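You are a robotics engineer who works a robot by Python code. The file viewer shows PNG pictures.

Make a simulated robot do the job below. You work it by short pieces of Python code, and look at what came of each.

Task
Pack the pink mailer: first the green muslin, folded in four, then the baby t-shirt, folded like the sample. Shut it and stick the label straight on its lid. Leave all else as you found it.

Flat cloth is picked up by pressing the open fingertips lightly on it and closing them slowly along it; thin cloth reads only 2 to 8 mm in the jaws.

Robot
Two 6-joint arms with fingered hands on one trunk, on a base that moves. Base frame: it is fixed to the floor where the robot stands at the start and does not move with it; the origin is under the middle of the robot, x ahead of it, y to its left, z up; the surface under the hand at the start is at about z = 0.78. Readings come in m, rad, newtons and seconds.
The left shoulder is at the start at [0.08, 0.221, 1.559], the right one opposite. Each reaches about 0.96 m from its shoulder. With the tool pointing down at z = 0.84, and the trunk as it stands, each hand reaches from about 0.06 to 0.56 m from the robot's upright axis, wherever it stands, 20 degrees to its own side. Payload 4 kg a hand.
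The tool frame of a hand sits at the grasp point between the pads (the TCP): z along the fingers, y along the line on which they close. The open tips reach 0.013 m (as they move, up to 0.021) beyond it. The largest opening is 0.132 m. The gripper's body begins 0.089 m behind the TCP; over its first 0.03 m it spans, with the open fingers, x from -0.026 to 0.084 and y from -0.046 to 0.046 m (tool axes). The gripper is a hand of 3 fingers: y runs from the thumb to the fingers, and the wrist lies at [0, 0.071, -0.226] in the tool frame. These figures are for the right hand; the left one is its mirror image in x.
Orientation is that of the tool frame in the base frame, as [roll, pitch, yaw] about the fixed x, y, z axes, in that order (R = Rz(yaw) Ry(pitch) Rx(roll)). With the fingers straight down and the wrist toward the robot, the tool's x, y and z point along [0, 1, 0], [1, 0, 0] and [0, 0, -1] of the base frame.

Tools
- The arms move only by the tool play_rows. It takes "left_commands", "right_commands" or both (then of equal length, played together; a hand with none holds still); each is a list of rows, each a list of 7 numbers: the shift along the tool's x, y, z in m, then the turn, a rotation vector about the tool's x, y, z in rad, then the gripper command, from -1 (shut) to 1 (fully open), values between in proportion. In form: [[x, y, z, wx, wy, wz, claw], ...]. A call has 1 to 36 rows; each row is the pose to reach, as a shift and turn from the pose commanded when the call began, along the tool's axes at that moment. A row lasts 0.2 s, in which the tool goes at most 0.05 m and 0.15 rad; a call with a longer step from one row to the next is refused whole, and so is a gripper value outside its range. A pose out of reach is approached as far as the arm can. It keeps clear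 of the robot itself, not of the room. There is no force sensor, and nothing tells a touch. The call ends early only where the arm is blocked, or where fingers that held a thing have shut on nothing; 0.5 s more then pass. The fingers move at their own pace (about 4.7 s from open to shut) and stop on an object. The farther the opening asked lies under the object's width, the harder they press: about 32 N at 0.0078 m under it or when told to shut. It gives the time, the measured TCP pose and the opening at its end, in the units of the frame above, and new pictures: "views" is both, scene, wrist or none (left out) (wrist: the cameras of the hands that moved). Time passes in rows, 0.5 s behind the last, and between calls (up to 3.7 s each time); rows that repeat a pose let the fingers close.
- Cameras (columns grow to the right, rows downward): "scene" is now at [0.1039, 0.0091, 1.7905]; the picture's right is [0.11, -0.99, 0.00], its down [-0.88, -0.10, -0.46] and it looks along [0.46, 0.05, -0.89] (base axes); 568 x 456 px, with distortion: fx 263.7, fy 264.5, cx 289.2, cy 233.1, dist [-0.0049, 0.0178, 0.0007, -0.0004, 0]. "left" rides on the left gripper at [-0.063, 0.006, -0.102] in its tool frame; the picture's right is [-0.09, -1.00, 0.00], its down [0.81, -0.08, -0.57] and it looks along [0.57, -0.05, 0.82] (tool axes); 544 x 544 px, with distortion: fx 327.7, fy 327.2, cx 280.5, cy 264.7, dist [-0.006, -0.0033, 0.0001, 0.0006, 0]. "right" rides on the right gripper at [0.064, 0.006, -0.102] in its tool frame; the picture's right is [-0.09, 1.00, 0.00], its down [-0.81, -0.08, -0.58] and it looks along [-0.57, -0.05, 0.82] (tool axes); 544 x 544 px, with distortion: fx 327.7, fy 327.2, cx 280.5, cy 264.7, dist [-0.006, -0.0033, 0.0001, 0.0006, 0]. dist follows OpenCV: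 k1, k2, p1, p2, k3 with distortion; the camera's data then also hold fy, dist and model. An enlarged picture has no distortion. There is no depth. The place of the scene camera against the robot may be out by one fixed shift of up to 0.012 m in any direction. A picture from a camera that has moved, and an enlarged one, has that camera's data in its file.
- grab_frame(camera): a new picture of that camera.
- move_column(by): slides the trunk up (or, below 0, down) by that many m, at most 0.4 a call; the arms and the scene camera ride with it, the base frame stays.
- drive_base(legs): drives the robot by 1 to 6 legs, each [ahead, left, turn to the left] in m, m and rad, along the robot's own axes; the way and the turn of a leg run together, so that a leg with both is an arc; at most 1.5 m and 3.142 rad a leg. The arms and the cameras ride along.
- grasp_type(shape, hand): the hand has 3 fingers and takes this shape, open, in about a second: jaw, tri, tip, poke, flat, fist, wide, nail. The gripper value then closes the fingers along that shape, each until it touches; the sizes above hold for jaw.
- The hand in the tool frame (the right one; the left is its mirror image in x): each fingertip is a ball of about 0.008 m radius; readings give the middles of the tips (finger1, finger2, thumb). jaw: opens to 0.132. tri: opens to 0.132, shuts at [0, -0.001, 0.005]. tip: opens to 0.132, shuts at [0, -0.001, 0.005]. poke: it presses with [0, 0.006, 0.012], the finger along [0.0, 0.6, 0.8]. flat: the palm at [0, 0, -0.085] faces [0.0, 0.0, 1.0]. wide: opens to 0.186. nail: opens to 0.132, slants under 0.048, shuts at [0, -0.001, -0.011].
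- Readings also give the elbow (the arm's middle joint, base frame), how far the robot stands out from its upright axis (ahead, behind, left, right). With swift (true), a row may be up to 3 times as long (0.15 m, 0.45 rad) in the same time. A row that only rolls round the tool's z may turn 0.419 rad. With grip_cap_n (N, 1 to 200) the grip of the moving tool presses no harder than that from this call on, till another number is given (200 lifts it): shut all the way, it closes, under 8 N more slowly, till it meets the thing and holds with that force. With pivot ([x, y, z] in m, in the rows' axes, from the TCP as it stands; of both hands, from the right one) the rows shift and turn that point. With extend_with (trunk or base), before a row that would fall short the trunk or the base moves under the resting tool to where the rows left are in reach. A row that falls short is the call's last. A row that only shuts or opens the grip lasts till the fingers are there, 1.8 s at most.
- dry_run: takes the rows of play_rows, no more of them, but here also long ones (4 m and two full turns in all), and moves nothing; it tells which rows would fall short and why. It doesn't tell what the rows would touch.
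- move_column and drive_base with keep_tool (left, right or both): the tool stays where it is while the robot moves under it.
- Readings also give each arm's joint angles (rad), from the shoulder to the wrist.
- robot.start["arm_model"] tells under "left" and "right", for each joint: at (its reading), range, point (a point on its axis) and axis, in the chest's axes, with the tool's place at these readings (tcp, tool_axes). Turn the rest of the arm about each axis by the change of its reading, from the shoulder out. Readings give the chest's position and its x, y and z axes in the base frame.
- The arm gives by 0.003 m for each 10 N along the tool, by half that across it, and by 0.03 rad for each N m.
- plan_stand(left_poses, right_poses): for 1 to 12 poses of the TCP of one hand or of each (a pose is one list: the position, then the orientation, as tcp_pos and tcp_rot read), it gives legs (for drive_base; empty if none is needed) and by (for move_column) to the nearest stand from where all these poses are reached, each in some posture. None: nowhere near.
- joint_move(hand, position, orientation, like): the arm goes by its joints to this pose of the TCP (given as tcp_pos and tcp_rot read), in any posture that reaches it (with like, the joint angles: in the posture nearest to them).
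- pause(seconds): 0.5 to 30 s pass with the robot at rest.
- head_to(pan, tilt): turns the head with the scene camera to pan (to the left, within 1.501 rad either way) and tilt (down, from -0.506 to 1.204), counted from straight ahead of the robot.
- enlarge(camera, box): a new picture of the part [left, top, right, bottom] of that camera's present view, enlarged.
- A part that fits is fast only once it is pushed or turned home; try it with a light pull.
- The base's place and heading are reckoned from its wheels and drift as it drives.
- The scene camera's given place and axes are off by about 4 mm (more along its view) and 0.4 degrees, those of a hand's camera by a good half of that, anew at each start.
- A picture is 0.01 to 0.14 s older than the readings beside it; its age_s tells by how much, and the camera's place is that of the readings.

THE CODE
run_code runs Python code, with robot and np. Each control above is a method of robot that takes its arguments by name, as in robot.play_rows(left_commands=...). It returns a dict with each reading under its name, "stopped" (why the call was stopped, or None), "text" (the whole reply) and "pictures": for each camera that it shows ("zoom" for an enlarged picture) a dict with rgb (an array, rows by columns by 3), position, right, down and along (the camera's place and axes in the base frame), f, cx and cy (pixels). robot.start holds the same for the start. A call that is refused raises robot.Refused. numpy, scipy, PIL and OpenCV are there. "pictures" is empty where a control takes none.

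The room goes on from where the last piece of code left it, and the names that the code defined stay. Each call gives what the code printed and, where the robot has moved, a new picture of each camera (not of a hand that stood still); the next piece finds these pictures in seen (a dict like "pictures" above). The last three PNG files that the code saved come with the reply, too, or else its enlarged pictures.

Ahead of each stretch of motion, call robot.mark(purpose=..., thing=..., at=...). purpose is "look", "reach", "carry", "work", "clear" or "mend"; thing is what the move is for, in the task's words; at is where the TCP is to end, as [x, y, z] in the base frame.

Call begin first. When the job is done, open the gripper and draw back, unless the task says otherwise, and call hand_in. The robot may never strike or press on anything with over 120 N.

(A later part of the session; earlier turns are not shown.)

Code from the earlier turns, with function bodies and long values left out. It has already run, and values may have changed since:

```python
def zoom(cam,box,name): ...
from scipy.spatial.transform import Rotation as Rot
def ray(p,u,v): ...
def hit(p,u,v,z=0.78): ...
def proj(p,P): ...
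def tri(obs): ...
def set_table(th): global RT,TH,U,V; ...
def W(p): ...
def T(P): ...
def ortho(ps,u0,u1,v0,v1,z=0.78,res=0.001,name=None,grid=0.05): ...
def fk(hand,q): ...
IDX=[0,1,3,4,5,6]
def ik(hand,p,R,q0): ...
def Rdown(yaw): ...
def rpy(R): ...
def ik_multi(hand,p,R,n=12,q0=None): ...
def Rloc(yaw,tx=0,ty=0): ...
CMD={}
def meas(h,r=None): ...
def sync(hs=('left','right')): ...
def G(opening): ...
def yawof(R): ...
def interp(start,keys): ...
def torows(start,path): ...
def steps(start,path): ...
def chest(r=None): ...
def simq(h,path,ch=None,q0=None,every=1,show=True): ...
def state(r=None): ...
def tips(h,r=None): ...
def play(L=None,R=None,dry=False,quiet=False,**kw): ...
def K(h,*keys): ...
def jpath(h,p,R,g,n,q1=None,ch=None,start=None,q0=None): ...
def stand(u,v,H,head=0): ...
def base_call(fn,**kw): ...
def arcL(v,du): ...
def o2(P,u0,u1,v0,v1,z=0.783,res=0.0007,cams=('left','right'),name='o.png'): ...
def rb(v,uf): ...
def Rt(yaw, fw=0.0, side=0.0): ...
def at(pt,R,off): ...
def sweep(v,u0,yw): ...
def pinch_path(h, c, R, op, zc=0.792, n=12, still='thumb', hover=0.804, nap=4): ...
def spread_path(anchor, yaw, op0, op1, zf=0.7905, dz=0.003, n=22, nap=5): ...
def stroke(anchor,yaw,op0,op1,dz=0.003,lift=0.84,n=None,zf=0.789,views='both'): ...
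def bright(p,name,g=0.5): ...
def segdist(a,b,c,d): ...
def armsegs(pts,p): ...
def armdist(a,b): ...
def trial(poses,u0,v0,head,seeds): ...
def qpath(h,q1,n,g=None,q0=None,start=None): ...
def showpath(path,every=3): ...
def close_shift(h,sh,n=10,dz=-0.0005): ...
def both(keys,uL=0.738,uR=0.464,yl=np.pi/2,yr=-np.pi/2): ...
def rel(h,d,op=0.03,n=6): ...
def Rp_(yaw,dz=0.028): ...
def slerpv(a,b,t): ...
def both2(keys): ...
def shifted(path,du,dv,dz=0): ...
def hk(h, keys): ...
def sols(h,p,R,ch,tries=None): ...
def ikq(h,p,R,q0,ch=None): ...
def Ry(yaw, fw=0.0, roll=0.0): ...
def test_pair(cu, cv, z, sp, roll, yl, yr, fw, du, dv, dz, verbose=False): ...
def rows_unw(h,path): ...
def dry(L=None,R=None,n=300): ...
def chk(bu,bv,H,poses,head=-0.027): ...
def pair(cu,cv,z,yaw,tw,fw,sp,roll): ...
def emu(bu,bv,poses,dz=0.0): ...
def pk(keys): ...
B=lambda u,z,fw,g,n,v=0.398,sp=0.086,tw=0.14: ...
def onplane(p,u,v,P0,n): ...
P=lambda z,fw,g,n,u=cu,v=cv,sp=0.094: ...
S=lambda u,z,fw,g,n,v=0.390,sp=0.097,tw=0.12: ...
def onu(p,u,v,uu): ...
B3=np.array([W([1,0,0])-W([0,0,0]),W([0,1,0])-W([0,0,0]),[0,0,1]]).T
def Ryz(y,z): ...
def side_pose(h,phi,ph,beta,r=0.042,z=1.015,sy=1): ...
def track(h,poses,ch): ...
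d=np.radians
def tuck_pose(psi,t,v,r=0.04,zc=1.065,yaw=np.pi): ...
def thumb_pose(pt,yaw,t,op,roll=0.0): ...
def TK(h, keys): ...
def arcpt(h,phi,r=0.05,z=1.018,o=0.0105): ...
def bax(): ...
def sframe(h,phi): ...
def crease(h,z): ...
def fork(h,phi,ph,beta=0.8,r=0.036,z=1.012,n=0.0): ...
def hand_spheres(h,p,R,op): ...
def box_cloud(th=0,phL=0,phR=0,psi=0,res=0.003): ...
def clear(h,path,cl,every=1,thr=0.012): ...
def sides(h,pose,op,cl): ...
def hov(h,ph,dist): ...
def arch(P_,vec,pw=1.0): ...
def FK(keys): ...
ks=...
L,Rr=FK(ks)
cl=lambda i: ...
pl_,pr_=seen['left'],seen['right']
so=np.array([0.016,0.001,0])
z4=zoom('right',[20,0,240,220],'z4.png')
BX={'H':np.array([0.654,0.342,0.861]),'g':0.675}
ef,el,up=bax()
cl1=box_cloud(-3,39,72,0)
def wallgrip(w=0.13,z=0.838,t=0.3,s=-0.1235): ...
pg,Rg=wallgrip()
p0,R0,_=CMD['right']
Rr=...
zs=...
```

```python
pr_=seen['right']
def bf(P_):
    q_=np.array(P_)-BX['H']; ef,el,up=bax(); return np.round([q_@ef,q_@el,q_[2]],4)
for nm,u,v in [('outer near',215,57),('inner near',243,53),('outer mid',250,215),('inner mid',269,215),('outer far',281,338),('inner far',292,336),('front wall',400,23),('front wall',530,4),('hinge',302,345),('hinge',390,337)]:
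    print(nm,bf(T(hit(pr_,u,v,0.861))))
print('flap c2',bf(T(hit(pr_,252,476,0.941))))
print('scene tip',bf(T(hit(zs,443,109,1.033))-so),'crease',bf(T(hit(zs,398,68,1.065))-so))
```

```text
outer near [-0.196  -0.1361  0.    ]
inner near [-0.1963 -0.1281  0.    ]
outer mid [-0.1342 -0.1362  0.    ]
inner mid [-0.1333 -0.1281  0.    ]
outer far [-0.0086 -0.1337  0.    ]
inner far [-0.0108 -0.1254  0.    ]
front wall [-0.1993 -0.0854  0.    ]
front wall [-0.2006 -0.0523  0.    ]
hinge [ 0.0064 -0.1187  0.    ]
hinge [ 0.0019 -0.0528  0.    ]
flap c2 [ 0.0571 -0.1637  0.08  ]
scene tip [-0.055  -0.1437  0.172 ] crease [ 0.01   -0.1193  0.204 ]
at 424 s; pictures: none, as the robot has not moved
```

```python
pg,Rg=wallgrip(s=-0.1315,w=0.128)
Rr=K('right',(pg+B3@(0.025*up-0.007*ef),Rg,G(0.03),3),(pg,Rg,G(0.02),3),(pg,Rg,-1,5),(pg,Rg,-1,2))
if dry(None,Rr):
    r=play(None,Rr,views='both',grip_cap_n=14); print(tips('right'))
    zs=zoom('scene',[165,145,325,305],'zs.png')
    Pl=robot.grab_frame(camera='left')['pictures']['left']; bright(Pl,'lb.png',0.8)
```

```text
dry ok
t 428.2 stopped None base [0.1219, 0.1512, -0.663] chestz 1.5633
left T [0.5663 0.4448 1.0152] err [-0.0002  0.0002 -0.0001] rerr 0.003 yaw 2.08 z [ 0.65  0.37 -0.66] open 0.0201 q [ 0.09 -0.27  1.88  0.52 -0.66  1.47]
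right T [0.6374 0.16   0.8371] err [ 0.0012  0.0006 -0.0009] rerr 0.006 yaw 2.25 z [ 0.23  0.19 -0.95] open 0.0127 q [-0.46  0.53  0.52 -0.91 -0.79 -1.14]
[[0.6215 0.1626 0.8302]
 [0.6403 0.1776 0.8364]
 [0.6439 0.1527 0.8349]]
at 428 s; pictures: scene, right, zs.png, lb.png
```

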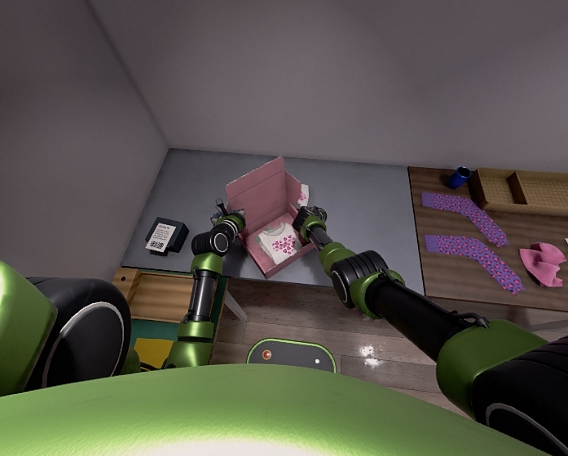

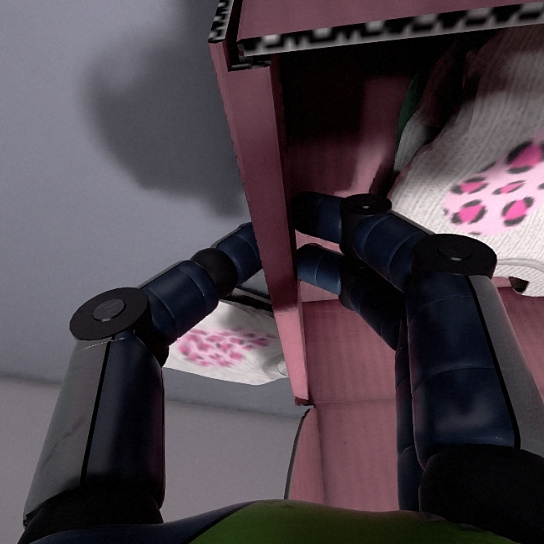

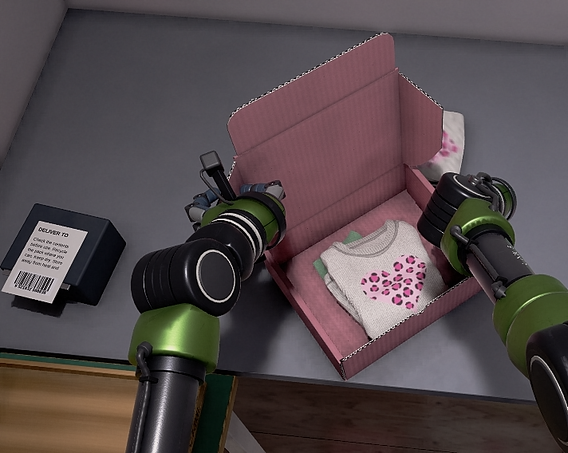

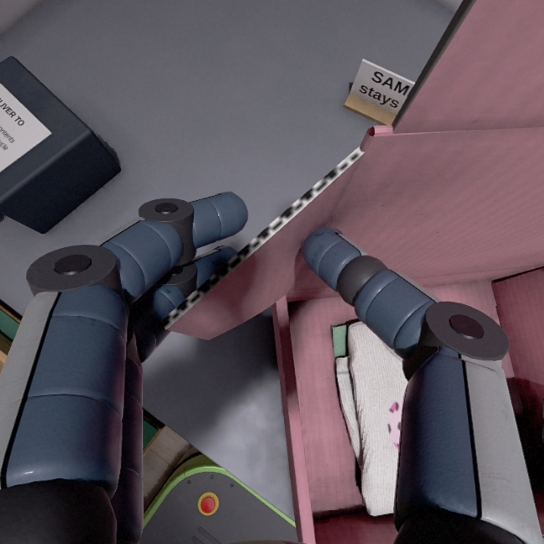

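```python
BX={'H':np.array([0.5862,0.436,0.861])-0.1175*el,'g':0.675}
print(BX)
def forkL(phi,ph,r,op,n=-0.002,b=0.8,z=1.012): return fork('left',phi,ph,b,r=r,n=n,z=z)+(G(op),)
ks=[(46,87,0.027,0.018),(53,94,0.032,0.018),(60,100,0.036,0.017),(68,106,0.038,0.016),(76,111,0.039,0.014),(84,115,0.040,0.012),(92,118,0.042,0.012),(100,119,0.043,0.012),(108,119,0.045,0.012),(116,119,0.046,0.012),(124,119,0.047,0.012),(132,119,0.048,0.012)]
L=K('left',*[forkL(*k)+(1,) for k in ks])
for k,(p,R,g) in zip(ks,L):
    c_=box_cloud(0,k[0],70); print(k,sides('left',(p,R),k[3],c_),end=' '); clear('left',[(p,R,g)],{'lid':c_['lid'],'tuck':c_['tuck']},thr=0.1)
print(steps(CMD['left'],L)); simq('left',L,every=4)
dry(L,None)
```

```text
{'H': array([0.6596, 0.3443, 0.861 ]), 'g': 0.675}
(46, 87, 0.027, 0.018) {'th': 0.0016, 'fa': 0.0075, 'fb': -0.0033} l 0  lid:th0 0.009 tuck:cam 0.039
(53, 94, 0.032, 0.018) {'th': 0.0017, 'fa': 0.0082, 'fb': -0.0027} l 0  lid:th0 0.013 tuck:th1 0.042
(60, 100, 0.036, 0.017) {'th': 0.0015, 'fa': 0.0083, 'fb': -0.0015} l 0  lid:th0 0.017 tuck:th1 0.044
(68, 106, 0.038, 0.016) {'th': 0.0016, 'fa': 0.0088, 'fb': -0.0004} l 0  lid:th0 0.020 tuck:th1 0.044
(76, 111, 0.039, 0.014) {'th': 0.0013, 'fa': 0.0092, 'fb': 0.0002} l 0  lid:th0 0.021 tuck:th1 0.044
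(84, 115, 0.04, 0.012) {'th': 0.001, 'fa': 0.0092, 'fb': 0.0007} l 0  lid:th0 0.023 tuck:th1 0.044
(92, 118, 0.042, 0.012) {'th': 0.0017, 'fa': 0.0091, 'fb': 0.0018} l 0  lid:th0 0.025 tuck:th2 0.044
(100, 119, 0.043, 0.012) {'th': 0.0025, 'fa': 0.0087, 'fb': 0.0033} l 0  lid:th0 0.025 tuck:th2 0.043
(108, 119, 0.045, 0.012) {'th': 0.0031, 'fa': 0.008, 'fb': 0.0048} l 0  lid:th0 0.026 tuck:th2 0.044
(116, 119, 0.046, 0.012) {'th': 0.0035, 'fa': 0.007, 'fb': 0.0061} l 0  lid:th0 0.025 tuck:th2 0.043
(124, 119, 0.047, 0.012) {'th': 0.0036, 'fa': 0.0057, 'fb': 0.0072} l 0  lid:th0 0.023 tuck:th2 0.041
(132, 119, 0.048, 0.012) {'th': 0.0033, 'fa': 0.0042, 'fb': 0.0079} l 0  lid:th0 0.020 tuck:th2 0.038
(np.float64(0.01027256022352479), 0.12217304763960317)
l 3 [-0.21 -0.21  1.84 -0.47 -0.71  2.69] err 0.0000 elb [0.06 0.42 1.19] wr [0.4  0.33 1.17]
l 6 [-0.31 -0.1   1.75 -0.7  -0.9   3.  ] err 0.0051 elb [0.1  0.41 1.19] wr [0.42 0.29 1.18]
l 7 [-0.32 -0.09  1.74 -0.69 -0.92  3.  ] err 0.0084 elb [0.11 0.41 1.19] wr [0.43 0.29 1.18]
l 8 [-0.33 -0.07  1.73 -0.69 -0.92  3.  ] err 0.0096 elb [0.11 0.41 1.19] wr [0.43 0.28 1.18]
l 9 [-0.33 -0.06  1.71 -0.69 -0.93  3.  ] err 0.0103 elb [0.12 0.41 1.19] wr [0.44 0.28 1.18]
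l 10 [-0.33 -0.04  1.7  -0.69 -0.93  3.  ] err 0.0107 elb [0.13 0.4  1.19] wr [0.44 0.28 1.18]
l 11 [-0.33 -0.02  1.68 -0.69 -0.93  3.  ] err 0.0109 elb [0.13 0.4  1.19] wr [0.45 0.27 1.18]
left hand would fall short: row 7, 8, 9, 10, 11, 12 (row 7: joint 6 at its end (1 is at the shoulder); short by 0.003 m and 0.017 rad; another posture of the arm reaches the last pose; with extend_with the robot looks for a place from which the rows are in reach)
at 428 s; pictures: scene
```

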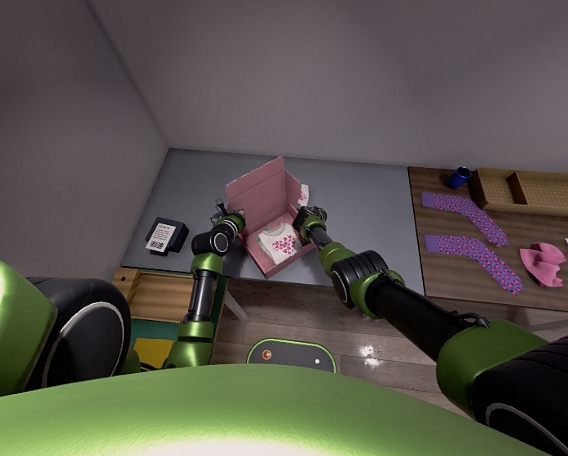

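```python
def move_box(H1,g1,n,hs=('left','right')):
    H0,g0=BX['H'].copy(),BX['g']; out={h:[] for h in hs}
    for i in range(n):
        t=(i+1)/n; s=0.5*t+0.5*t*t*(3-2*t)
        Rz=Rot.from_euler('z',(g1-g0)*s).as_matrix(); Hs=H0+(np.array(H1)-H0)*s
        for h in hs:
            p,R,g=CMD[h]; out[h].append((W(Hs)+Rz@(p-W(H0)),Rz@R,g))
    return out
H1=np.array([0.680,0.392,0.861])
mb=move_box(H1,0.0,14)
simq('left',mb['left'],every=7); simq('right',mb['right'],every=7)
if dry(mb['left'],mb['right']):
    robot.mark(purpose='mend',thing='pink mailer (back to its place)',at=list(mb['right'][-1][0]))
    r=play(mb['left'],mb['right'],views='both')
    BX={'H':H1,'g':0.0}; ef,el,up=bax()
    zs=zoom('scene',[165,145,325,305],'zs.png')
```

```text
l 6 [ 0.4  -0.07  1.69  0.95 -1.12  0.86] err 0.0000 elb [0.11 0.42 1.19] wr [0.44 0.53 1.16]
l 13 [ 0.53  0.23  1.33  1.04 -1.49  0.55] err 0.0000 elb [0.21 0.47 1.21] wr [0.51 0.63 1.16]
r 6 [-0.63  0.54  0.49 -0.85 -1.12 -0.79] err 0.0000 elb [0.27 0.1  1.26] wr [0.5  0.25 1.05]
r 9 [-0.71  0.69  0.21 -0.81 -1.18 -0.53] err 0.0028 elb [0.29 0.14 1.3 ] wr [0.48 0.29 1.06]
r 10 [-0.74  0.69  0.21 -0.78 -1.22 -0.49] err 0.0061 elb [0.29 0.14 1.3 ] wr [0.48 0.3  1.06]
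r 11 [-0.75  0.7   0.21 -0.75 -1.24 -0.45] err 0.0093 elb [0.29 0.15 1.3 ] wr [0.47 0.31 1.06]
r 12 [-0.77  0.7   0.21 -0.72 -1.26 -0.42] err 0.0123 elb [0.29 0.15 1.3 ] wr [0.47 0.31 1.06]
r 13 [-0.78  0.7   0.21 -0.7  -1.28 -0.4 ] err 0.0147 elb [0.28 0.15 1.3 ] wr [0.47 0.32 1.06]
right hand would fall short: row 11, 12, 13, 14 (row 11: the arm is stretched; short by 0.01 m and 0.052 rad; the last pose is in reach with the trunk moved by -0.15 m; with extend_with the robot looks for a place from which the rows are in reach)
at 428 s; pictures: scene
```

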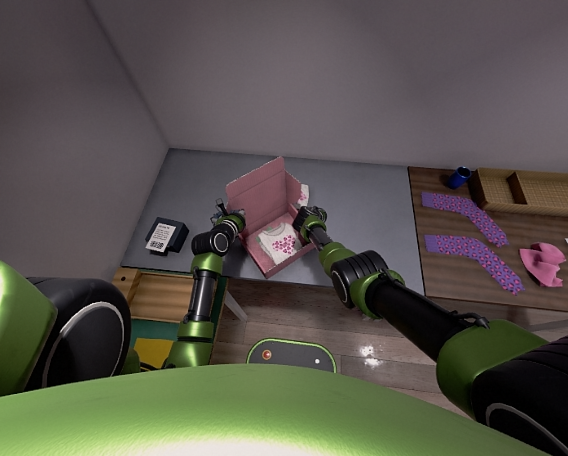

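```python
robot.mark(purpose='mend',thing='pink mailer (back to its place)',at=list(mb['right'][-1][0]))
keep={h:list(CMD[h]) for h in CMD}
r=base_call(robot.move_column,by=-0.10,keep_tool='both')
print({h:(np.round(CMD[h][0]-keep[h][0],4),CMD[h][2]) for h in CMD})
mb=move_box(H1,0.0,14)
simq('left',mb['left'],every=7); simq('right',mb['right'],every=7)
if dry(mb['left'],mb['right']):
    r=play(mb['left'],mb['right'],views='both')
    BX={'H':H1,'g':0.0}; ef,el,up=bax()
    zs=zoom('scene',[165,125,325,285],'zs.png')
```

```text
t 430.3 stopped None base [0.1219, 0.1512, -0.663] chestz 1.4632
left T [0.5663 0.4449 1.0159] err [0. 0. 0.] rerr 0.000 yaw 2.09 z [ 0.65  0.37 -0.66] open 0.0201 q [ 0.09 -0.26  2.16  0.39 -0.93  1.65]
right T [0.6365 0.1597 0.8377] err [0. 0. 0.] rerr 0.000 yaw 2.25 z [ 0.23  0.19 -0.95] open 0.0127 q [-0.46  0.34  1.15 -0.68 -1.1  -1.52]
{'left': (array([0.0001, 0.0003, 0.0006]), -0.6818181818181819), 'right': (array([ 0.0004,  0.0001, -0.0003]), -1.0)}
l 6 [ 0.4  -0.05  1.96  0.86 -1.31  1.11] err 0.0000 elb [0.12 0.42 1.09] wr [0.44 0.53 1.17]
l 13 [ 0.53  0.23  1.62  1.04 -1.64  0.8 ] err 0.0000 elb [0.21 0.47 1.11] wr [0.51 0.63 1.17]
r 6 [-0.63  0.35  1.13 -0.75 -1.43 -1.12] err 0.0000 elb [0.22 0.06 1.12] wr [0.5  0.25 1.05]
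r 13 [-0.79  0.48  0.93 -0.69 -1.71 -0.71] err 0.0000 elb [0.23 0.11 1.15] wr [0.48 0.33 1.05]
dry ok
t 433.6 stopped None base [0.1219, 0.1512, -0.663] chestz 1.4635
left T [0.6695 0.5293 1.0151] err [-0.0005  0.0005 -0.0008] rerr 0.003 yaw 1.41 z [ 0.74 -0.12 -0.66] open 0.0229 q [ 0.53  0.22  1.64  1.03 -1.64  0.8 ]
right T [0.5469 0.2631 0.8369] err [ 0.0003  0.0008 -0.0008] rerr 0.005 yaw 1.57 z [ 0.3  -0.   -0.95] open 0.0124 q [-0.79  0.47  0.95 -0.69 -1.71 -0.7 ]
at 434 s; pictures: scene, right, left, zs.png
```

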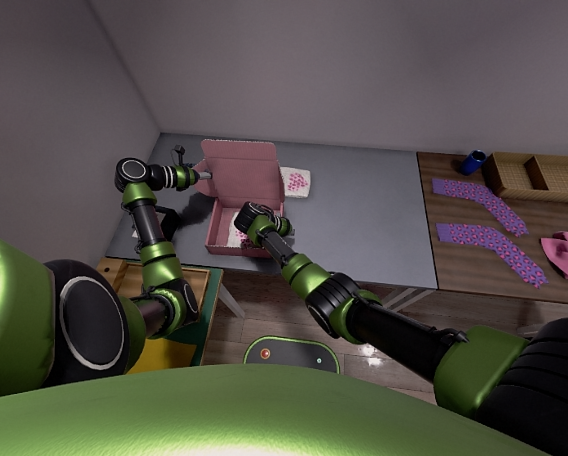

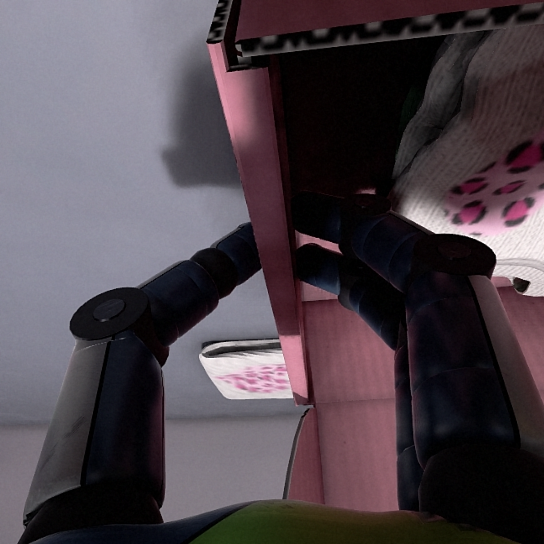

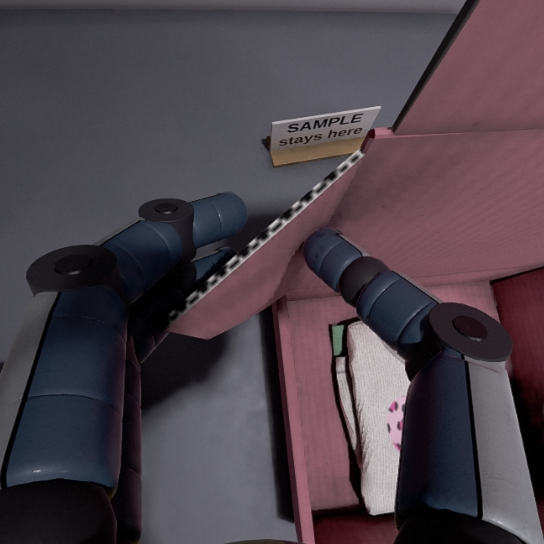

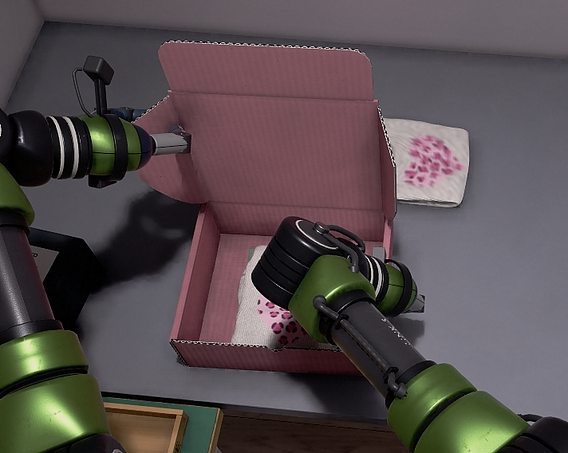

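```python
ks=[(46,87,0.027,0.018),(53,94,0.032,0.018),(60,100,0.036,0.017),(68,106,0.038,0.016),(76,112,0.039,0.014),(84,117,0.040,0.012),(92,121,0.042,0.012),(100,123,0.043,0.012),(108,123,0.045,0.012),(116,123,0.046,0.012),(124,123,0.047,0.012),(132,123,0.048,0.012),(138,123,0.048,0.012)]
L=K('left',*[forkL(*k)+(1,) for k in ks])
Rr=K('right',(CMD['right'][0]-[0,0,0.001],None,None,2))
print(steps(CMD['left'],L)); simq('left',L,every=4)
clear('left',L[-1:],box_cloud(0,133,70),thr=0.03)
if dry(L,Rr):
    robot.mark(purpose='work',thing="pink mailer's left side flap",at=list(L[-1][0]))
    r=play(L,Rr,views='both'); print(tips('left'))
    zs=zoom('scene',[165,125,325,285],'zs.png')
```

```text
(np.float64(0.010444257004144277), 0.12217304763960322)
l 3 [ 0.4   0.04  1.88  0.79 -1.28  1.21] err 0.0000 elb [0.15 0.43 1.09] wr [0.47 0.55 1.17]
l 7 [ 0.22 -0.02  1.95  0.45 -1.02  1.62] err 0.0000 elb [0.13 0.42 1.09] wr [0.46 0.47 1.17]
l 11 [ 0.15 -0.02  1.95  0.39 -0.99  1.69] err 0.0000 elb [0.13 0.42 1.09] wr [0.47 0.45 1.17]
l 12 [ 0.13 -0.01  1.94  0.38 -0.99  1.71] err 0.0000 elb [0.14 0.42 1.09] wr [0.47 0.45 1.17]
l 0  lid:th0 0.015 flapL:fa0 0.001
dry ok
t 436.8 stopped None base [0.1219, 0.1512, -0.663] chestz 1.4634
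left T [0.6441 0.476  1.0143] err [-0.0005  0.002   0.0002] rerr 0.008 yaw 2.15 z [ 0.61  0.4  -0.69] open 0.0112 q [ 0.14 -0.02  1.95  0.38 -0.98  1.7 ]
right T [0.5471 0.2618 0.8364] err [ 0.0005 -0.0005 -0.0003] rerr 0.006 yaw 1.57 z [ 0.3  -0.   -0.95] open 0.0124 q [-0.79  0.47  0.94 -0.69 -1.71 -0.7 ]
[[0.6463 0.4942 1.0193]
 [0.6328 0.4848 1.0018]
 [0.6552 0.466  1.0118]]
at 437 s; pictures: scene, left, zs.png
```

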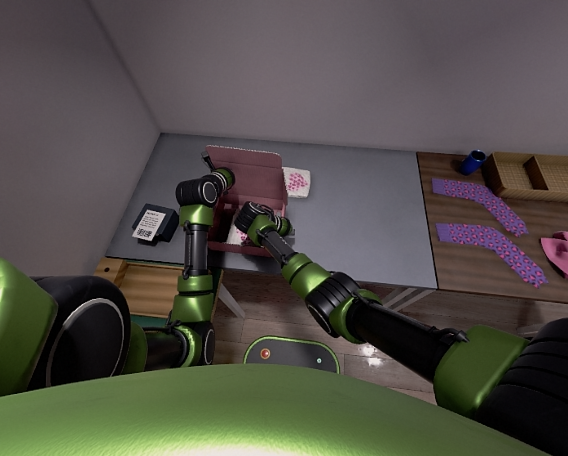

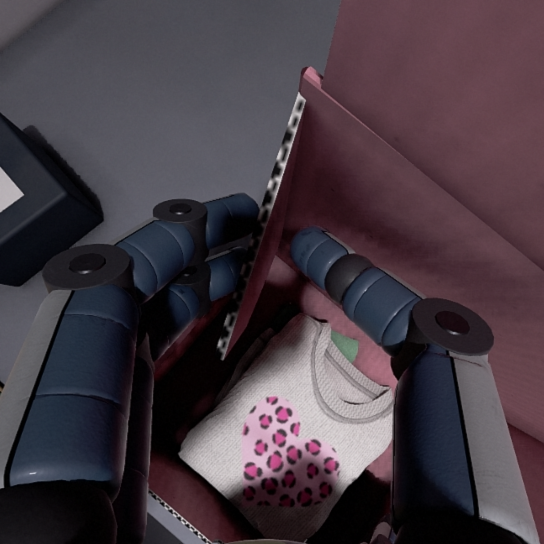

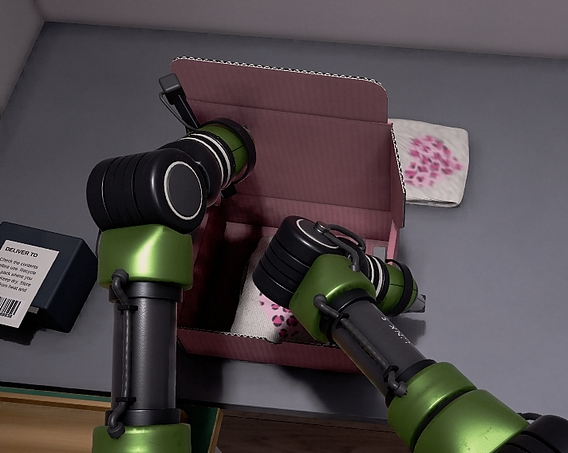

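```python
from scipy.optimize import least_squares
def model_pts(x):
    # x: Hu,Hv,Hz,yaw,roll,pitch,th,phL,phR,psi
    Rb=Rot.from_euler('zxy',[0,x[4],x[5]]).as_matrix(); Rb=Rot.from_euler('z',x[3]).as_matrix()@Rb
    ef,el,up=Rb.T; H=np.array(x[:3]); th,pL,pR,ps=x[6:10]
    eh=np.cos(th)*up-np.sin(th)*ef; ew=-np.cos(th)*ef-np.sin(th)*up; et=np.cos(ps)*eh+np.sin(ps)*ew
    M={}
    for nm,sg,ph in (('L',1,pL),('R',-1,pR)):
        es=sg*np.cos(ph)*el+np.sin(ph)*ew; c=H+sg*0.1175*el
        M['crease'+nm]=c+0.204*eh; M['root'+nm]=c+0.195*eh; M['tip'+nm]=c+0.171*eh+0.068*es; M['c2'+nm]=c+0.080*eh+0.068*es; M['hinge'+nm]=c
        M['tuck'+nm]=H+0.204*eh+0.066*et+sg*0.108*el
        M['near'+nm]=H-0.207*ef+sg*0.128*el; M['far'+nm]=H+sg*0.128*el; M['foot'+nm]=M['near'+nm]-0.078*up
    return M
def fitbox(obs,x0,free,lines=(),prior=None):
    x0=np.array(x0,float)
    def f(z):
        x=x0.copy(); x[free]=z; M=model_pts(x); r=[]
        for nm,p,u,v,off in obs:
            P_=M[nm]+off; o=T(p['position']); dd=T(hit(p,u,v,0.5))-o; dd/=np.linalg.norm(dd)
            if dd@(P_-o)<0: dd=-dd
            r+=list(np.cross(P_-o,dd))
        for a_,b_,p,u,v,off in lines:
            o=T(p['position']); dd=T(hit(p,u,v,0.5))-o; n_=np.cross(M[b_]-M[a_],dd); n_/=np.linalg.norm(n_); r.append((M[a_]+off-o)@n_)
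        r+=list((z-x0[free])*1e-3)
        return r
    s=least_squares(f,x0[free]); x=x0.copy(); x[free]=s.x
    print('H',np.round(x[:3],4),'yaw,roll,pitch,th,phL,phR,psi',np.round(np.degrees(x[3:]),1),'rms',round(float(np.sqrt(np.mean(s.fun**2))),4)); return x
pl_=seen['left']; o0=np.zeros(3); so=np.array([0.016,0.001,0])
obs=[('creaseL',pl_,308,70,o0),('rootL',pl_,302,97,o0),('tipL',pl_,221,357,o0),('tuckL',zs,174,61,so),('tuckR',zs,383,87,so),('creaseR',zs,389,120,so),('tipR',zs,405,200,so),('nearL',zs,180,328,so),('footL',zs,185,358,so)]
x=fitbox(obs,[0.68,0.392,0.861,0,0,0,0,2,1.2,0],[0,1,2,3,4,6,7,8],lines=[('creaseL','creaseR',pl_,544,268,o0),('nearL','nearR',pl_,150,492,o0),('nearL','nearR',zs,330,345,so)])
```

```text
H [0.6814 0.3779 0.8628] yaw,roll,pitch,th,phL,phR,psi [ -2.2   2.2   0.    6.6 110.5  72.8   0. ] rms 0.0023
at 437 s; pictures: none, as the robot has not moved
```

```python
p0,R0,_=CMD['left']
L=K('left',(W([0.640,0.492,1.014]),forkL(100,112,0.04,0.03)[1],G(0.026),4),(W([0.620,0.502,1.014]),forkL(100,105,0.04,0.03)[1],G(0.034),4))
if dry(L,None):
    r=play(L,None,views='both')
    zs=zoom('scene',[165,125,325,285],'zs.png')
```

```text
dry ok
t 439.0 stopped None base [0.1219, 0.1512, -0.663] chestz 1.4634
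left T [0.6202 0.5025 1.0135] err [ 0.0002  0.0005 -0.0005] rerr 0.004 yaw 1.83 z [ 0.69  0.19 -0.69] open 0.0335 q [ 0.38 -0.04  1.96  0.78 -1.27  1.23]
right T [0.5475 0.2632 0.8365] err [ 0.0008  0.0008 -0.0002] rerr 0.005 yaw 1.57 z [ 0.3   0.   -0.95] open 0.0121 q [-0.79  0.47  0.94 -0.69 -1.71 -0.7 ]
at 439 s; pictures: scene, left, zs.png
```

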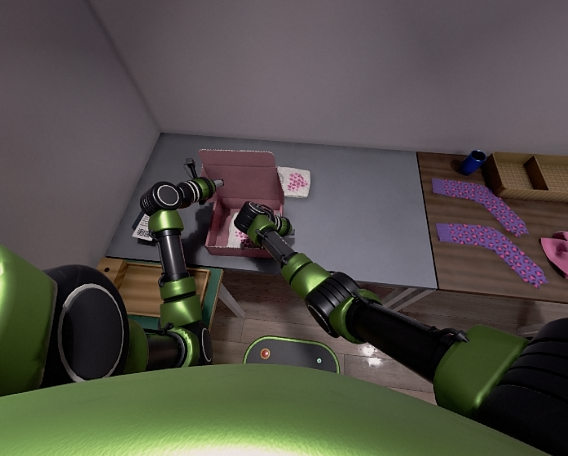

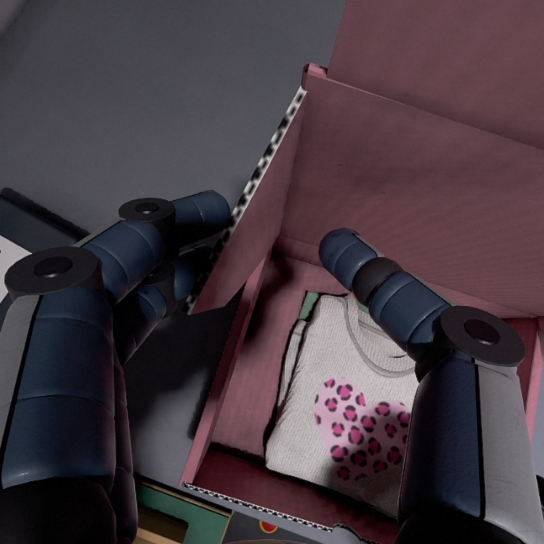

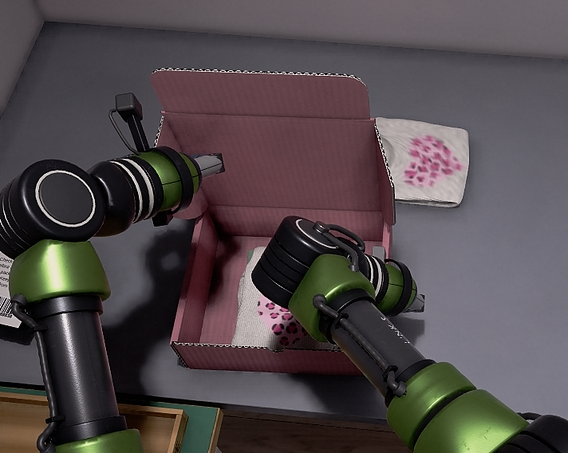

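```python
pl_=seen['left']
obs=[('creaseL',pl_,308,65,o0),('rootL',pl_,305,88,o0),('tipL',pl_,188,314,o0),('nearL',pl_,181,485,o0),('hingeL',pl_,274,250,o0),('tuckL',zs,155,72,so),('tuckR',zs,363,80,so),('creaseR',zs,375,118,so),('tipR',zs,395,199,so),('nearL',zs,171,342,so),('footL',zs,178,362,so)]
x=fitbox(obs,[0.68,0.392,0.861,0,0,0,0,2,1.2,0],[0,1,2,3,4,6,7,8],lines=[('creaseL','creaseR',pl_,544,146,o0),('nearL','nearR',pl_,325,529,o0),('nearL','nearR',zs,330,350,so)])
M=model_pts(x); print({k:np.round(v,3) for k,v in M.items() if k in('creaseL','tipL','creaseR','tipR')}); print(tips('left'))
print(T(hit(pl_,308,65,1.061)),T(hit(pl_,188,314,1.018)))
```

```text
H [0.6715 0.3955 0.8598] yaw,roll,pitch,th,phL,phR,psi [ 1.3  1.4  0.   5.6 77.1 70.9  0. ] rms 0.0035
{'creaseL': array([0.649, 0.508, 1.066]), 'tipL': array([0.586, 0.522, 1.027]), 'creaseR': array([0.654, 0.273, 1.06 ]), 'tipR': array([0.594, 0.25 , 1.02 ])}
[[0.6263 0.5306 1.0191]
 [0.6091 0.528  1.0012]
 [0.6302 0.4787 1.0105]]
[0.6525 0.5102 1.061 ] [0.5857 0.5242 1.018 ]
at 439 s; pictures: none, as the robot has not moved
```

```python
def jaw_pose(h,jaw,pt,R,op):
    off=np.array([0,(op/2+0.008) if jaw=='f' else -(op/2+0.009),0.004]); return W(pt)-R@off,R,G(op)
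def Rfork(h,ph,b,sy):
    es2,en2=sframe(h,d(ph)); return Ryz(sy*en2,-np.cos(b)*up-np.sin(b)*es2)
cr=np.array([0.661,0.511,1.005])
def pushL(phi,r=0.055,o=0.0095,ph=100):
    es,en=sframe('left',d(phi)); return jaw_pose('left','f',cr+r*es-o*en,Rfork('left',ph,1.1,-1),0.034)
L=K('left',pushL(66,r=0.052)+(4,),*[pushL(a)+(1,) for a in (70,77,84,91,98,105,112,119,126,132,138)])
print(steps(CMD['left'],L)); simq('left',L,every=5)
BX={'H':np.array([0.672,0.3935,0.861]),'g':0.0}
clear('left',L[-1:],box_cloud(4,138,70),thr=0.03)
if dry(L,None):
    r=play(L,None,views='both'); print(tips('left'))
    zs=zoom('scene',[165,125,325,285],'zs.png')
```

```text
(np.float64(0.006814778220803964), 0.0780857808164392)
l 4 [ 0.47 -0.14  1.89  1.07 -1.12  0.71] err 0.0000 elb [0.09 0.41 1.09] wr [0.4  0.55 1.11]
l 9 [ 0.38 -0.19  1.93  1.04 -1.04  0.76] err 0.0000 elb [0.07 0.4  1.09] wr [0.4  0.52 1.11]
l 14 [ 0.28 -0.18  1.93  0.98 -0.96  0.82] err 0.0000 elb [0.07 0.41 1.09] wr [0.41 0.49 1.11]
l 0  lid:th0 0.026 flapL:fa0 -0.003
dry ok
t 442.6 stopped None base [0.1219, 0.1512, -0.663] chestz 1.4634
left T [0.6179 0.452  1.0069] err [-0.      0.0008  0.0001] rerr 0.007 yaw 1.75 z [ 0.88  0.16 -0.45] open 0.0335 q [ 0.28 -0.19  1.93  0.99 -0.95  0.82]
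right T [0.5473 0.2627 0.8366] err [ 0.0007  0.0003 -0.0001] rerr 0.007 yaw 1.57 z [ 0.3   0.   -0.95] open 0.0118 q [-0.79  0.47  0.94 -0.69 -1.71 -0.7 ]
[[0.6229 0.4796 1.0152]
 [0.6119 0.475  0.9943]
 [0.6266 0.4276 1.0051]]
at 443 s; pictures: scene, left, zs.png
```

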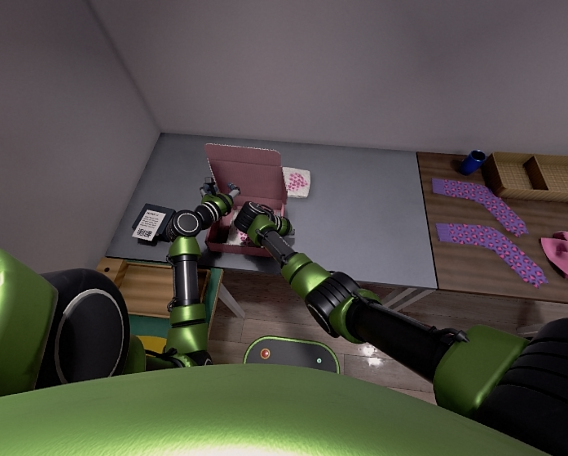

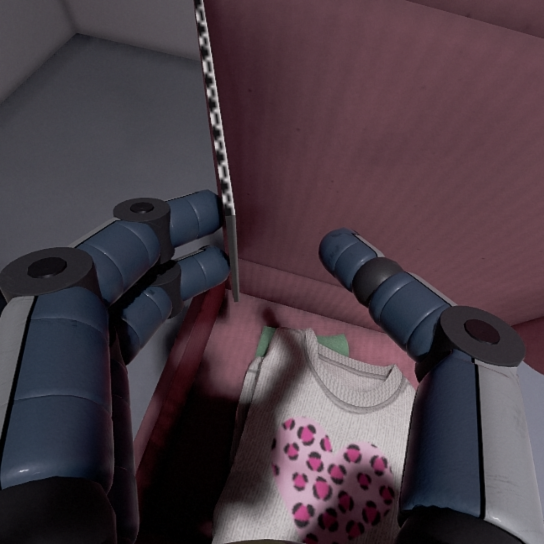

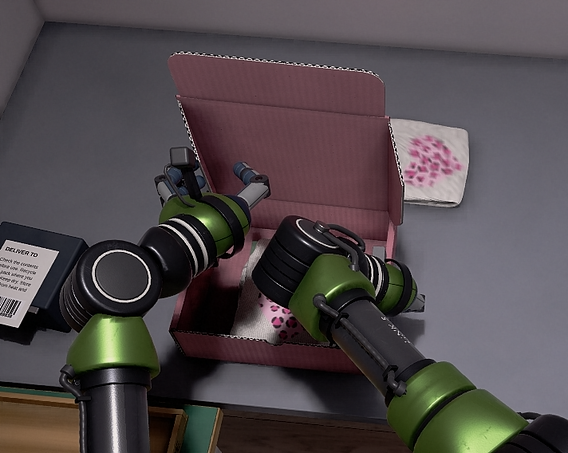

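```python
pl_=seen['left']
Pr=robot.grab_frame(camera='right')['pictures']['right']; bright(Pr,'rb.png',0.7)
z5=zoom('scene',[195,135,275,235],'z5.png')
obs=[('tipL',pl_,229,213,o0),('c2L',pl_,237,301,o0),('creaseL',zs,176,95,so),('tuckL',zs,171,57,so),('tuckR',zs,380,80,so),('creaseR',zs,388,118,so),('tipR',zs,404,199,so),('nearL',zs,170,331,so),('footL',zs,185,356,so)]
x=fitbox(obs,[0.68,0.392,0.861,0,0,0,0,2,1.2,0],[0,1,2,3,4,5,6,7,8],lines=[('rootL','tipL',pl_,199,2,o0),('creaseL','creaseR',pl_,540,35,o0),('hingeL','hingeR',pl_,300,266,o0),('hingeL','hingeR',pl_,420,291,o0),('nearL','nearR',zs,330,343,so)])
M=model_pts(x); print({k:np.round(v,3) for k,v in M.items() if k in('creaseL','tipL','creaseR','tipR','footL','footR')})
```

```text
H [0.685  0.3867 0.8679] yaw,roll,pitch,th,phL,phR,psi [ -0.9   3.6  -2.8   4.6 115.9  72.2   0. ] rms 0.0026
{'creaseL': array([0.66 , 0.492, 1.077]), 'tipL': array([0.603, 0.465, 1.035]), 'footL': array([0.484, 0.523, 0.788]), 'creaseR': array([0.657, 0.257, 1.062]), 'tipR': array([0.597, 0.24 , 1.02 ]), 'footR': array([0.48 , 0.267, 0.772])}
at 443 s; pictures: rb.png, z5.png
```

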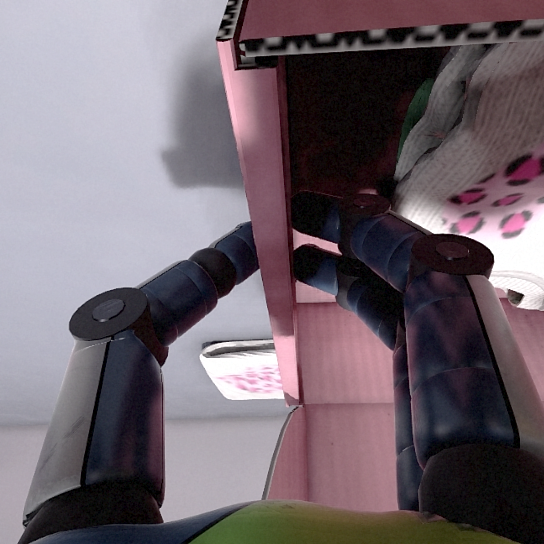

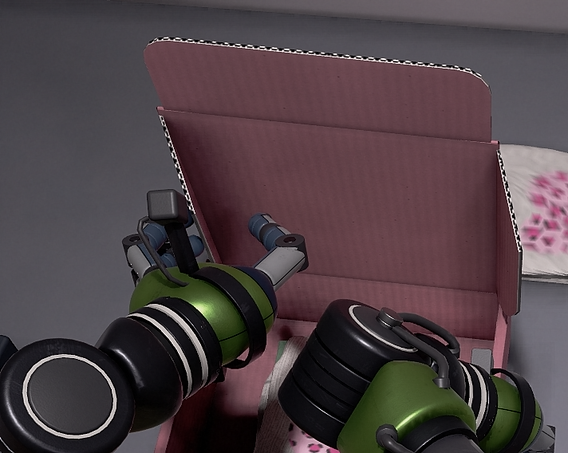

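```python
L=K('left',*[pushL(a)+(1,) for a in (126,112,98,84,72,60)])
if dry(L,None):
    r=play(L,None,views='both'); print(tips('left'))
    zs=zoom('scene',[165,125,325,285],'zs.png')
```

```text
dry ok
t 444.3 stopped None base [0.1219, 0.1512, -0.663] chestz 1.4634
left T [0.6186 0.5217 1.0061] err [-0.0004  0.0002 -0.0007] rerr 0.003 yaw 1.75 z [ 0.88  0.15 -0.45] open 0.0325 q [ 0.49 -0.13  1.87  1.08 -1.13  0.7 ]
right T [0.5475 0.2633 0.8365] err [ 0.0009  0.001  -0.0002] rerr 0.005 yaw 1.57 z [ 0.3   0.   -0.95] open 0.0118 q [-0.79  0.47  0.94 -0.69 -1.71 -0.7 ]
[[0.6245 0.5464 1.0154]
 [0.6136 0.5462 0.9925]
 [0.6271 0.4972 1.0044]]
at 444 s; pictures: scene, left, zs.png
```

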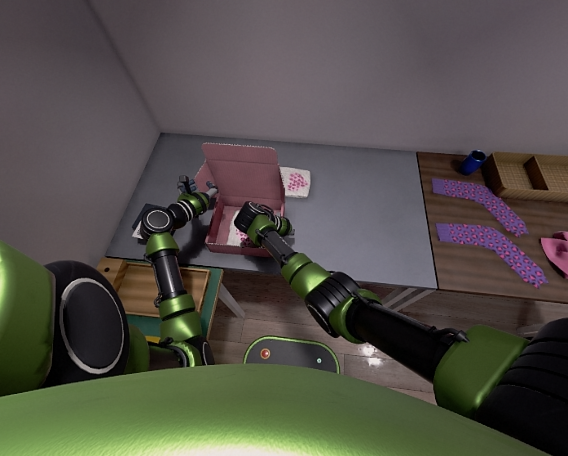

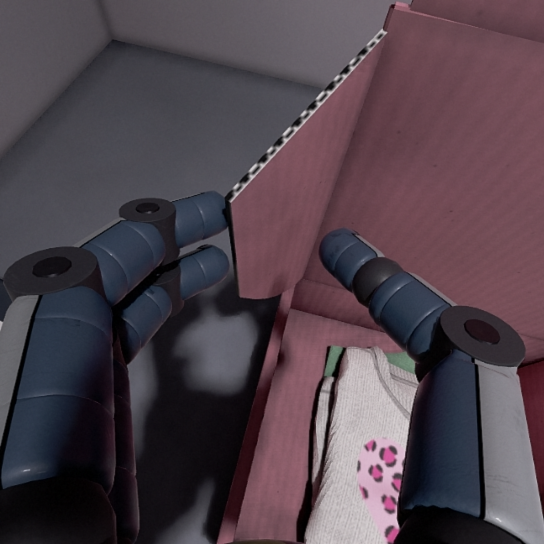

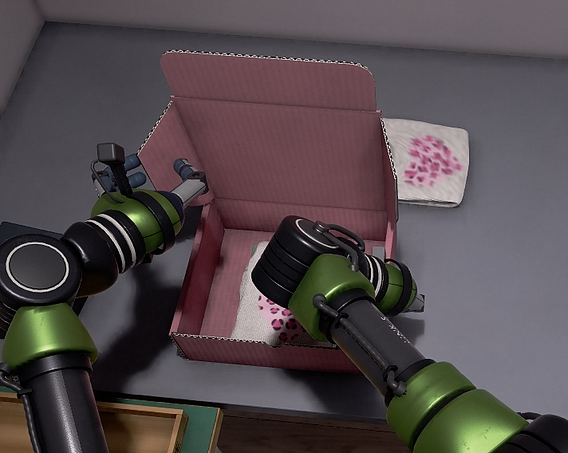

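```python
pl_=seen['left']
obs=[('tipL',pl_,226,200,o0),('c2L',pl_,240,297,o0),('rootL',pl_,384,32,o0),('creaseL',pl_,395,4,o0),('creaseL',zs,171,97,so),('tipL',zs,139,153,so),('tuckL',zs,164,55,so),('tuckR',zs,369,70,so),('creaseR',zs,381,110,so),('tipR',zs,398,191,so),('nearL',zs,170,333,so),('footL',zs,180,357,so)]
x=fitbox(obs,[0.68,0.392,0.861,0,0,0,0,1.2,1.2,0],[0,1,2,3,4,5,6,7,8],lines=[('creaseL','creaseR',pl_,544,42,o0),('hingeL','hingeR',pl_,330,283,o0),('nearL','nearR',zs,330,345,so)])
M=model_pts(x); print({k:np.round(v,3) for k,v in M.items() if k in('creaseL','tipL','creaseR','tipR','footL','footR')})
z6=zoom('left',[170,150,290,320],'z6.png'); bright(z6,'z6.png',0.7)
z5=zoom('scene',[195,205,275,265],'z5.png'); bright(z5,'z5.png',0.7)
```

```text
H [0.6808 0.3889 0.8574] yaw,roll,pitch,th,phL,phR,psi [-1.6  1.   1.4  4.4 60.  69.8  0. ] rms 0.002
{'creaseL': array([0.673, 0.503, 1.063]), 'tipL': array([0.617, 0.539, 1.028]), 'footL': array([0.476, 0.524, 0.787]), 'creaseR': array([0.667, 0.268, 1.059]), 'tipR': array([0.604, 0.247, 1.022]), 'footR': array([0.468, 0.268, 0.782])}
at 444 s; pictures: z6.png, z5.png
```

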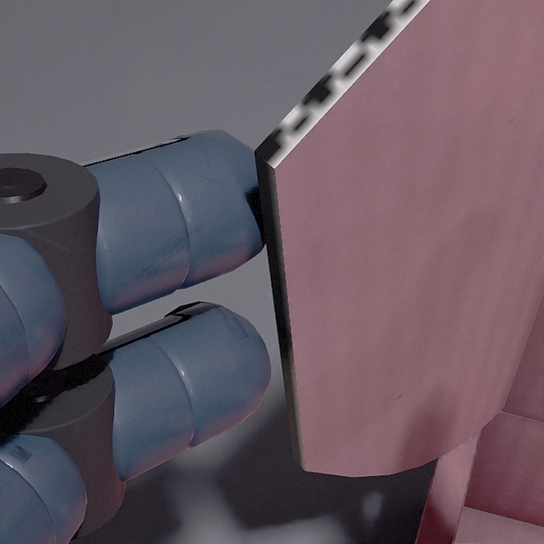

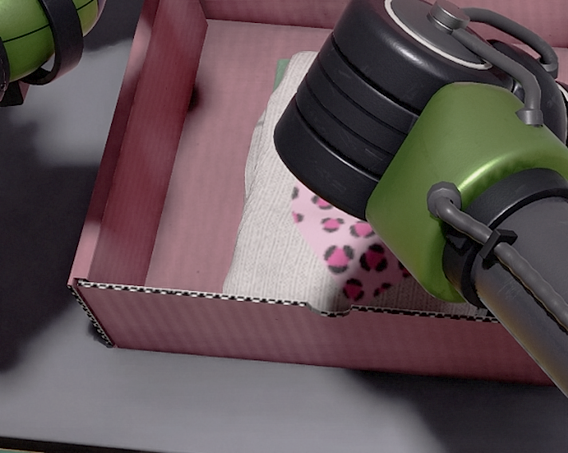

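```python
BX={'H':np.array([0.681,0.389,0.860]),'g':-0.025}; ef,el,up=bax()
TH0=3.2
def tuck_frame(th,psi):
    eh=np.cos(d(th))*up-np.sin(d(th))*ef; C=BX['H']+0.203*eh; a=d(th+psi)
    return C,np.cos(a)*up-np.sin(a)*ef,-np.cos(a)*ef-np.sin(a)*up   # crease, along flap, inner normal
def tuckfork(psi,tdeg,op,rth=0.02,gap=0.0,s=0.085,th=None):
    C,et,en=tuck_frame(TH0 if th is None else th,psi); t=d(tdeg)
    R=Ryz(np.cos(t)*ef+np.sin(t)*up,np.sin(t)*ef-np.cos(t)*up)
    return jaw_pose('left','t',C+s*el+rth*et+(0.0095+gap)*en,R,op)
def tsides(pose,psi):
    nm,c,rr=hand_spheres('left',pose[0],pose[1],(pose[2]+1)*0.066); t=box_cloud(TH0,60,70,psi)['tuck']; dd=t.query(c)[0]-rr-0.0015
    return {k:round(float(min(x for x,n_ in zip(dd,nm) if n_.startswith(k))),4) for k in ('th','fa','body','cam')}
q=[0.2,0.2,0,1.9,0.2,-1.7,-0.2]
for psi,t,o,rth in ((0,60,0.05,0.014),(0,60,0.036,0.014),(0,60,0.03,0.014),(20,72,0.026,0.018),(20,72,0.022,0.018),(40,85,0.019,0.022),(60,100,0.015,0.026),(80,103,0.012,0.034)):
    ps=tuckfork(psi,t,o,rth); q,e=ikq('left',ps[0],ps[1],q)
    print(psi,t,o,np.round(T(ps[0]),3),tsides(ps,psi),np.round(q[IDX],2),round(e,3))
```

```text
0 60 0.05 [0.675 0.474 1.108] {'th': 0.0001, 'fa': 0.0125, 'body': 0.0663, 'cam': 0.0676} [ 0.2   0.23  1.99  0.06 -1.87 -0.15] 0.0
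0 60 0.036 [0.672 0.474 1.102] {'th': 0.0001, 'fa': 0.0001, 'body': 0.0677, 'cam': 0.0688} [ 0.21  0.21  1.99  0.06 -1.86 -0.15] 0.0
0 60 0.03 [0.67  0.474 1.099] {'th': 0.0001, 'fa': -0.0054, 'body': 0.0684, 'cam': 0.0695} [ 0.21  0.2   1.99  0.06 -1.85 -0.15] 0.0
20 72 0.026 [0.659 0.475 1.098] {'th': 0.0, 'fa': -0.001, 'body': 0.063, 'cam': 0.0642} [ 0.23  0.05  2.06  0.11 -1.56 -0.18] 0.0
20 72 0.022 [0.658 0.475 1.096] {'th': 0.0, 'fa': -0.0039, 'body': 0.0635, 'cam': 0.0646} [ 0.23  0.05  2.06  0.11 -1.56 -0.18] 0.0
40 85 0.019 [0.647 0.475 1.091] {'th': 0.0001, 'fa': 0.0003, 'body': 0.0602, 'cam': 0.0613} [ 0.25 -0.1   2.06  0.17 -1.19 -0.23] 0.0
60 100 0.015 [0.638 0.475 1.081] {'th': 0.0001, 'fa': 0.0014, 'body': 0.0595, 'cam': 0.0608} [ 0.27 -0.2   1.95  0.32 -0.74 -0.36] 0.0
80 103 0.012 [0.63  0.475 1.071] {'th': 0.0001, 'fa': 0.0083, 'body': 0.057, 'cam': 0.0589} [ 0.28 -0.22  1.9   0.39 -0.63 -0.44] 0.0
at 444 s; pictures: none, as the robot has not moved
```

```python
cl2=box_cloud(TH0,60,70,0)
p0,R0,_=CMD['left']
pi_,Ri,gi=tuckfork(0,60,0.052,0.016,gap=0.006)
ph=pi_+B3@np.array([-0.012,0,0.045])
Rm=Rot.from_matrix(R0)*Rot.from_rotvec(Rot.from_matrix(R0.T@Ri).as_rotvec()*0.15)
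L=K('left',(p0+B3@np.array([-0.04,0.0,0.045]),Rm.as_matrix(),G(0.04),3),(ph+B3@np.array([-0.05,0.012,0.005]),(Rot.from_matrix(R0)*Rot.from_rotvec(Rot.from_matrix(R0.T@Ri).as_rotvec()*0.75)).as_matrix(),G(0.052),8),(ph,Ri,gi,4),(pi_,Ri,gi,4))
print(steps(CMD['left'],L)); clear('left',L,cl2,thr=0.012); simq('left',L,every=4)
if dry(L,None):
    robot.mark(purpose='reach',thing="pink mailer's front flap",at=list(pi_))
    r=play(L,None,views='both'); print(tips('left'))
    zs=zoom('scene',[165,125,325,285],'zs.png')
```

```text
(np.float64(0.02006932429798725), 0.1255379206160228)
l 0  flapL:fa0 -0.000
l 16  tuck:th0 0.011
l 17  tuck:th0 0.008
l 18  tuck:th0 0.006
l 3 [ 0.53 -0.14  2.11  0.89 -1.47  0.62] err 0.0000 elb [0.09 0.41 1.09] wr [0.38 0.56 1.19]
l 7 [ 0.43  0.01  2.21  0.62 -1.79  0.44] err 0.0000 elb [0.14 0.43 1.09] wr [0.42 0.54 1.27]
l 10 [ 0.33  0.13  2.26  0.39 -2.01  0.22] err 0.0013 elb [0.19 0.44 1.1 ] wr [0.44 0.51 1.32]
l 11 [ 0.3   0.16  2.22  0.31 -2.01  0.13] err 0.0028 elb [0.2  0.44 1.1 ] wr [0.45 0.5  1.32]
l 12 [ 0.27  0.19  2.19  0.23 -2.01  0.04] err 0.0036 elb [0.21 0.44 1.1 ] wr [0.47 0.5  1.32]
l 13 [ 0.24  0.22  2.15  0.15 -2.01 -0.05] err 0.0034 elb [0.22 0.44 1.11] wr [0.48 0.49 1.32]
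l 14 [ 0.21  0.25  2.11  0.07 -2.01 -0.15] err 0.0024 elb [0.23 0.43 1.11] wr [0.5  0.48 1.33]
l 15 [ 0.21  0.25  2.08  0.07 -1.99 -0.15] err 0.0000 elb [0.23 0.43 1.11] wr [0.5  0.48 1.32]
l 18 [ 0.21  0.22  2.01  0.06 -1.88 -0.15] err 0.0000 elb [0.22 0.43 1.11] wr [0.51 0.48 1.28]
dry ok
t 448.6 stopped None base [0.1219, 0.1512, -0.663] chestz 1.4634
left T [0.6684 0.4752 1.1095] err [-0.0011  0.0009 -0.0006] rerr 0.003 yaw -0.03 z [ 0.87 -0.02 -0.5 ] open 0.0502 q [ 0.21  0.21  2.03  0.06 -1.89 -0.15]
right T [0.5475 0.2632 0.8365] err [ 0.0008  0.0008 -0.0002] rerr 0.006 yaw 1.57 z [ 0.3   0.   -0.95] open 0.0118 q [-0.79  0.47  0.94 -0.69 -1.71 -0.7 ]
[[0.6892 0.4634 1.1367]
 [0.6899 0.4867 1.1366]
 [0.6539 0.4761 1.0771]]
at 449 s; pictures: scene, left, zs.png
```

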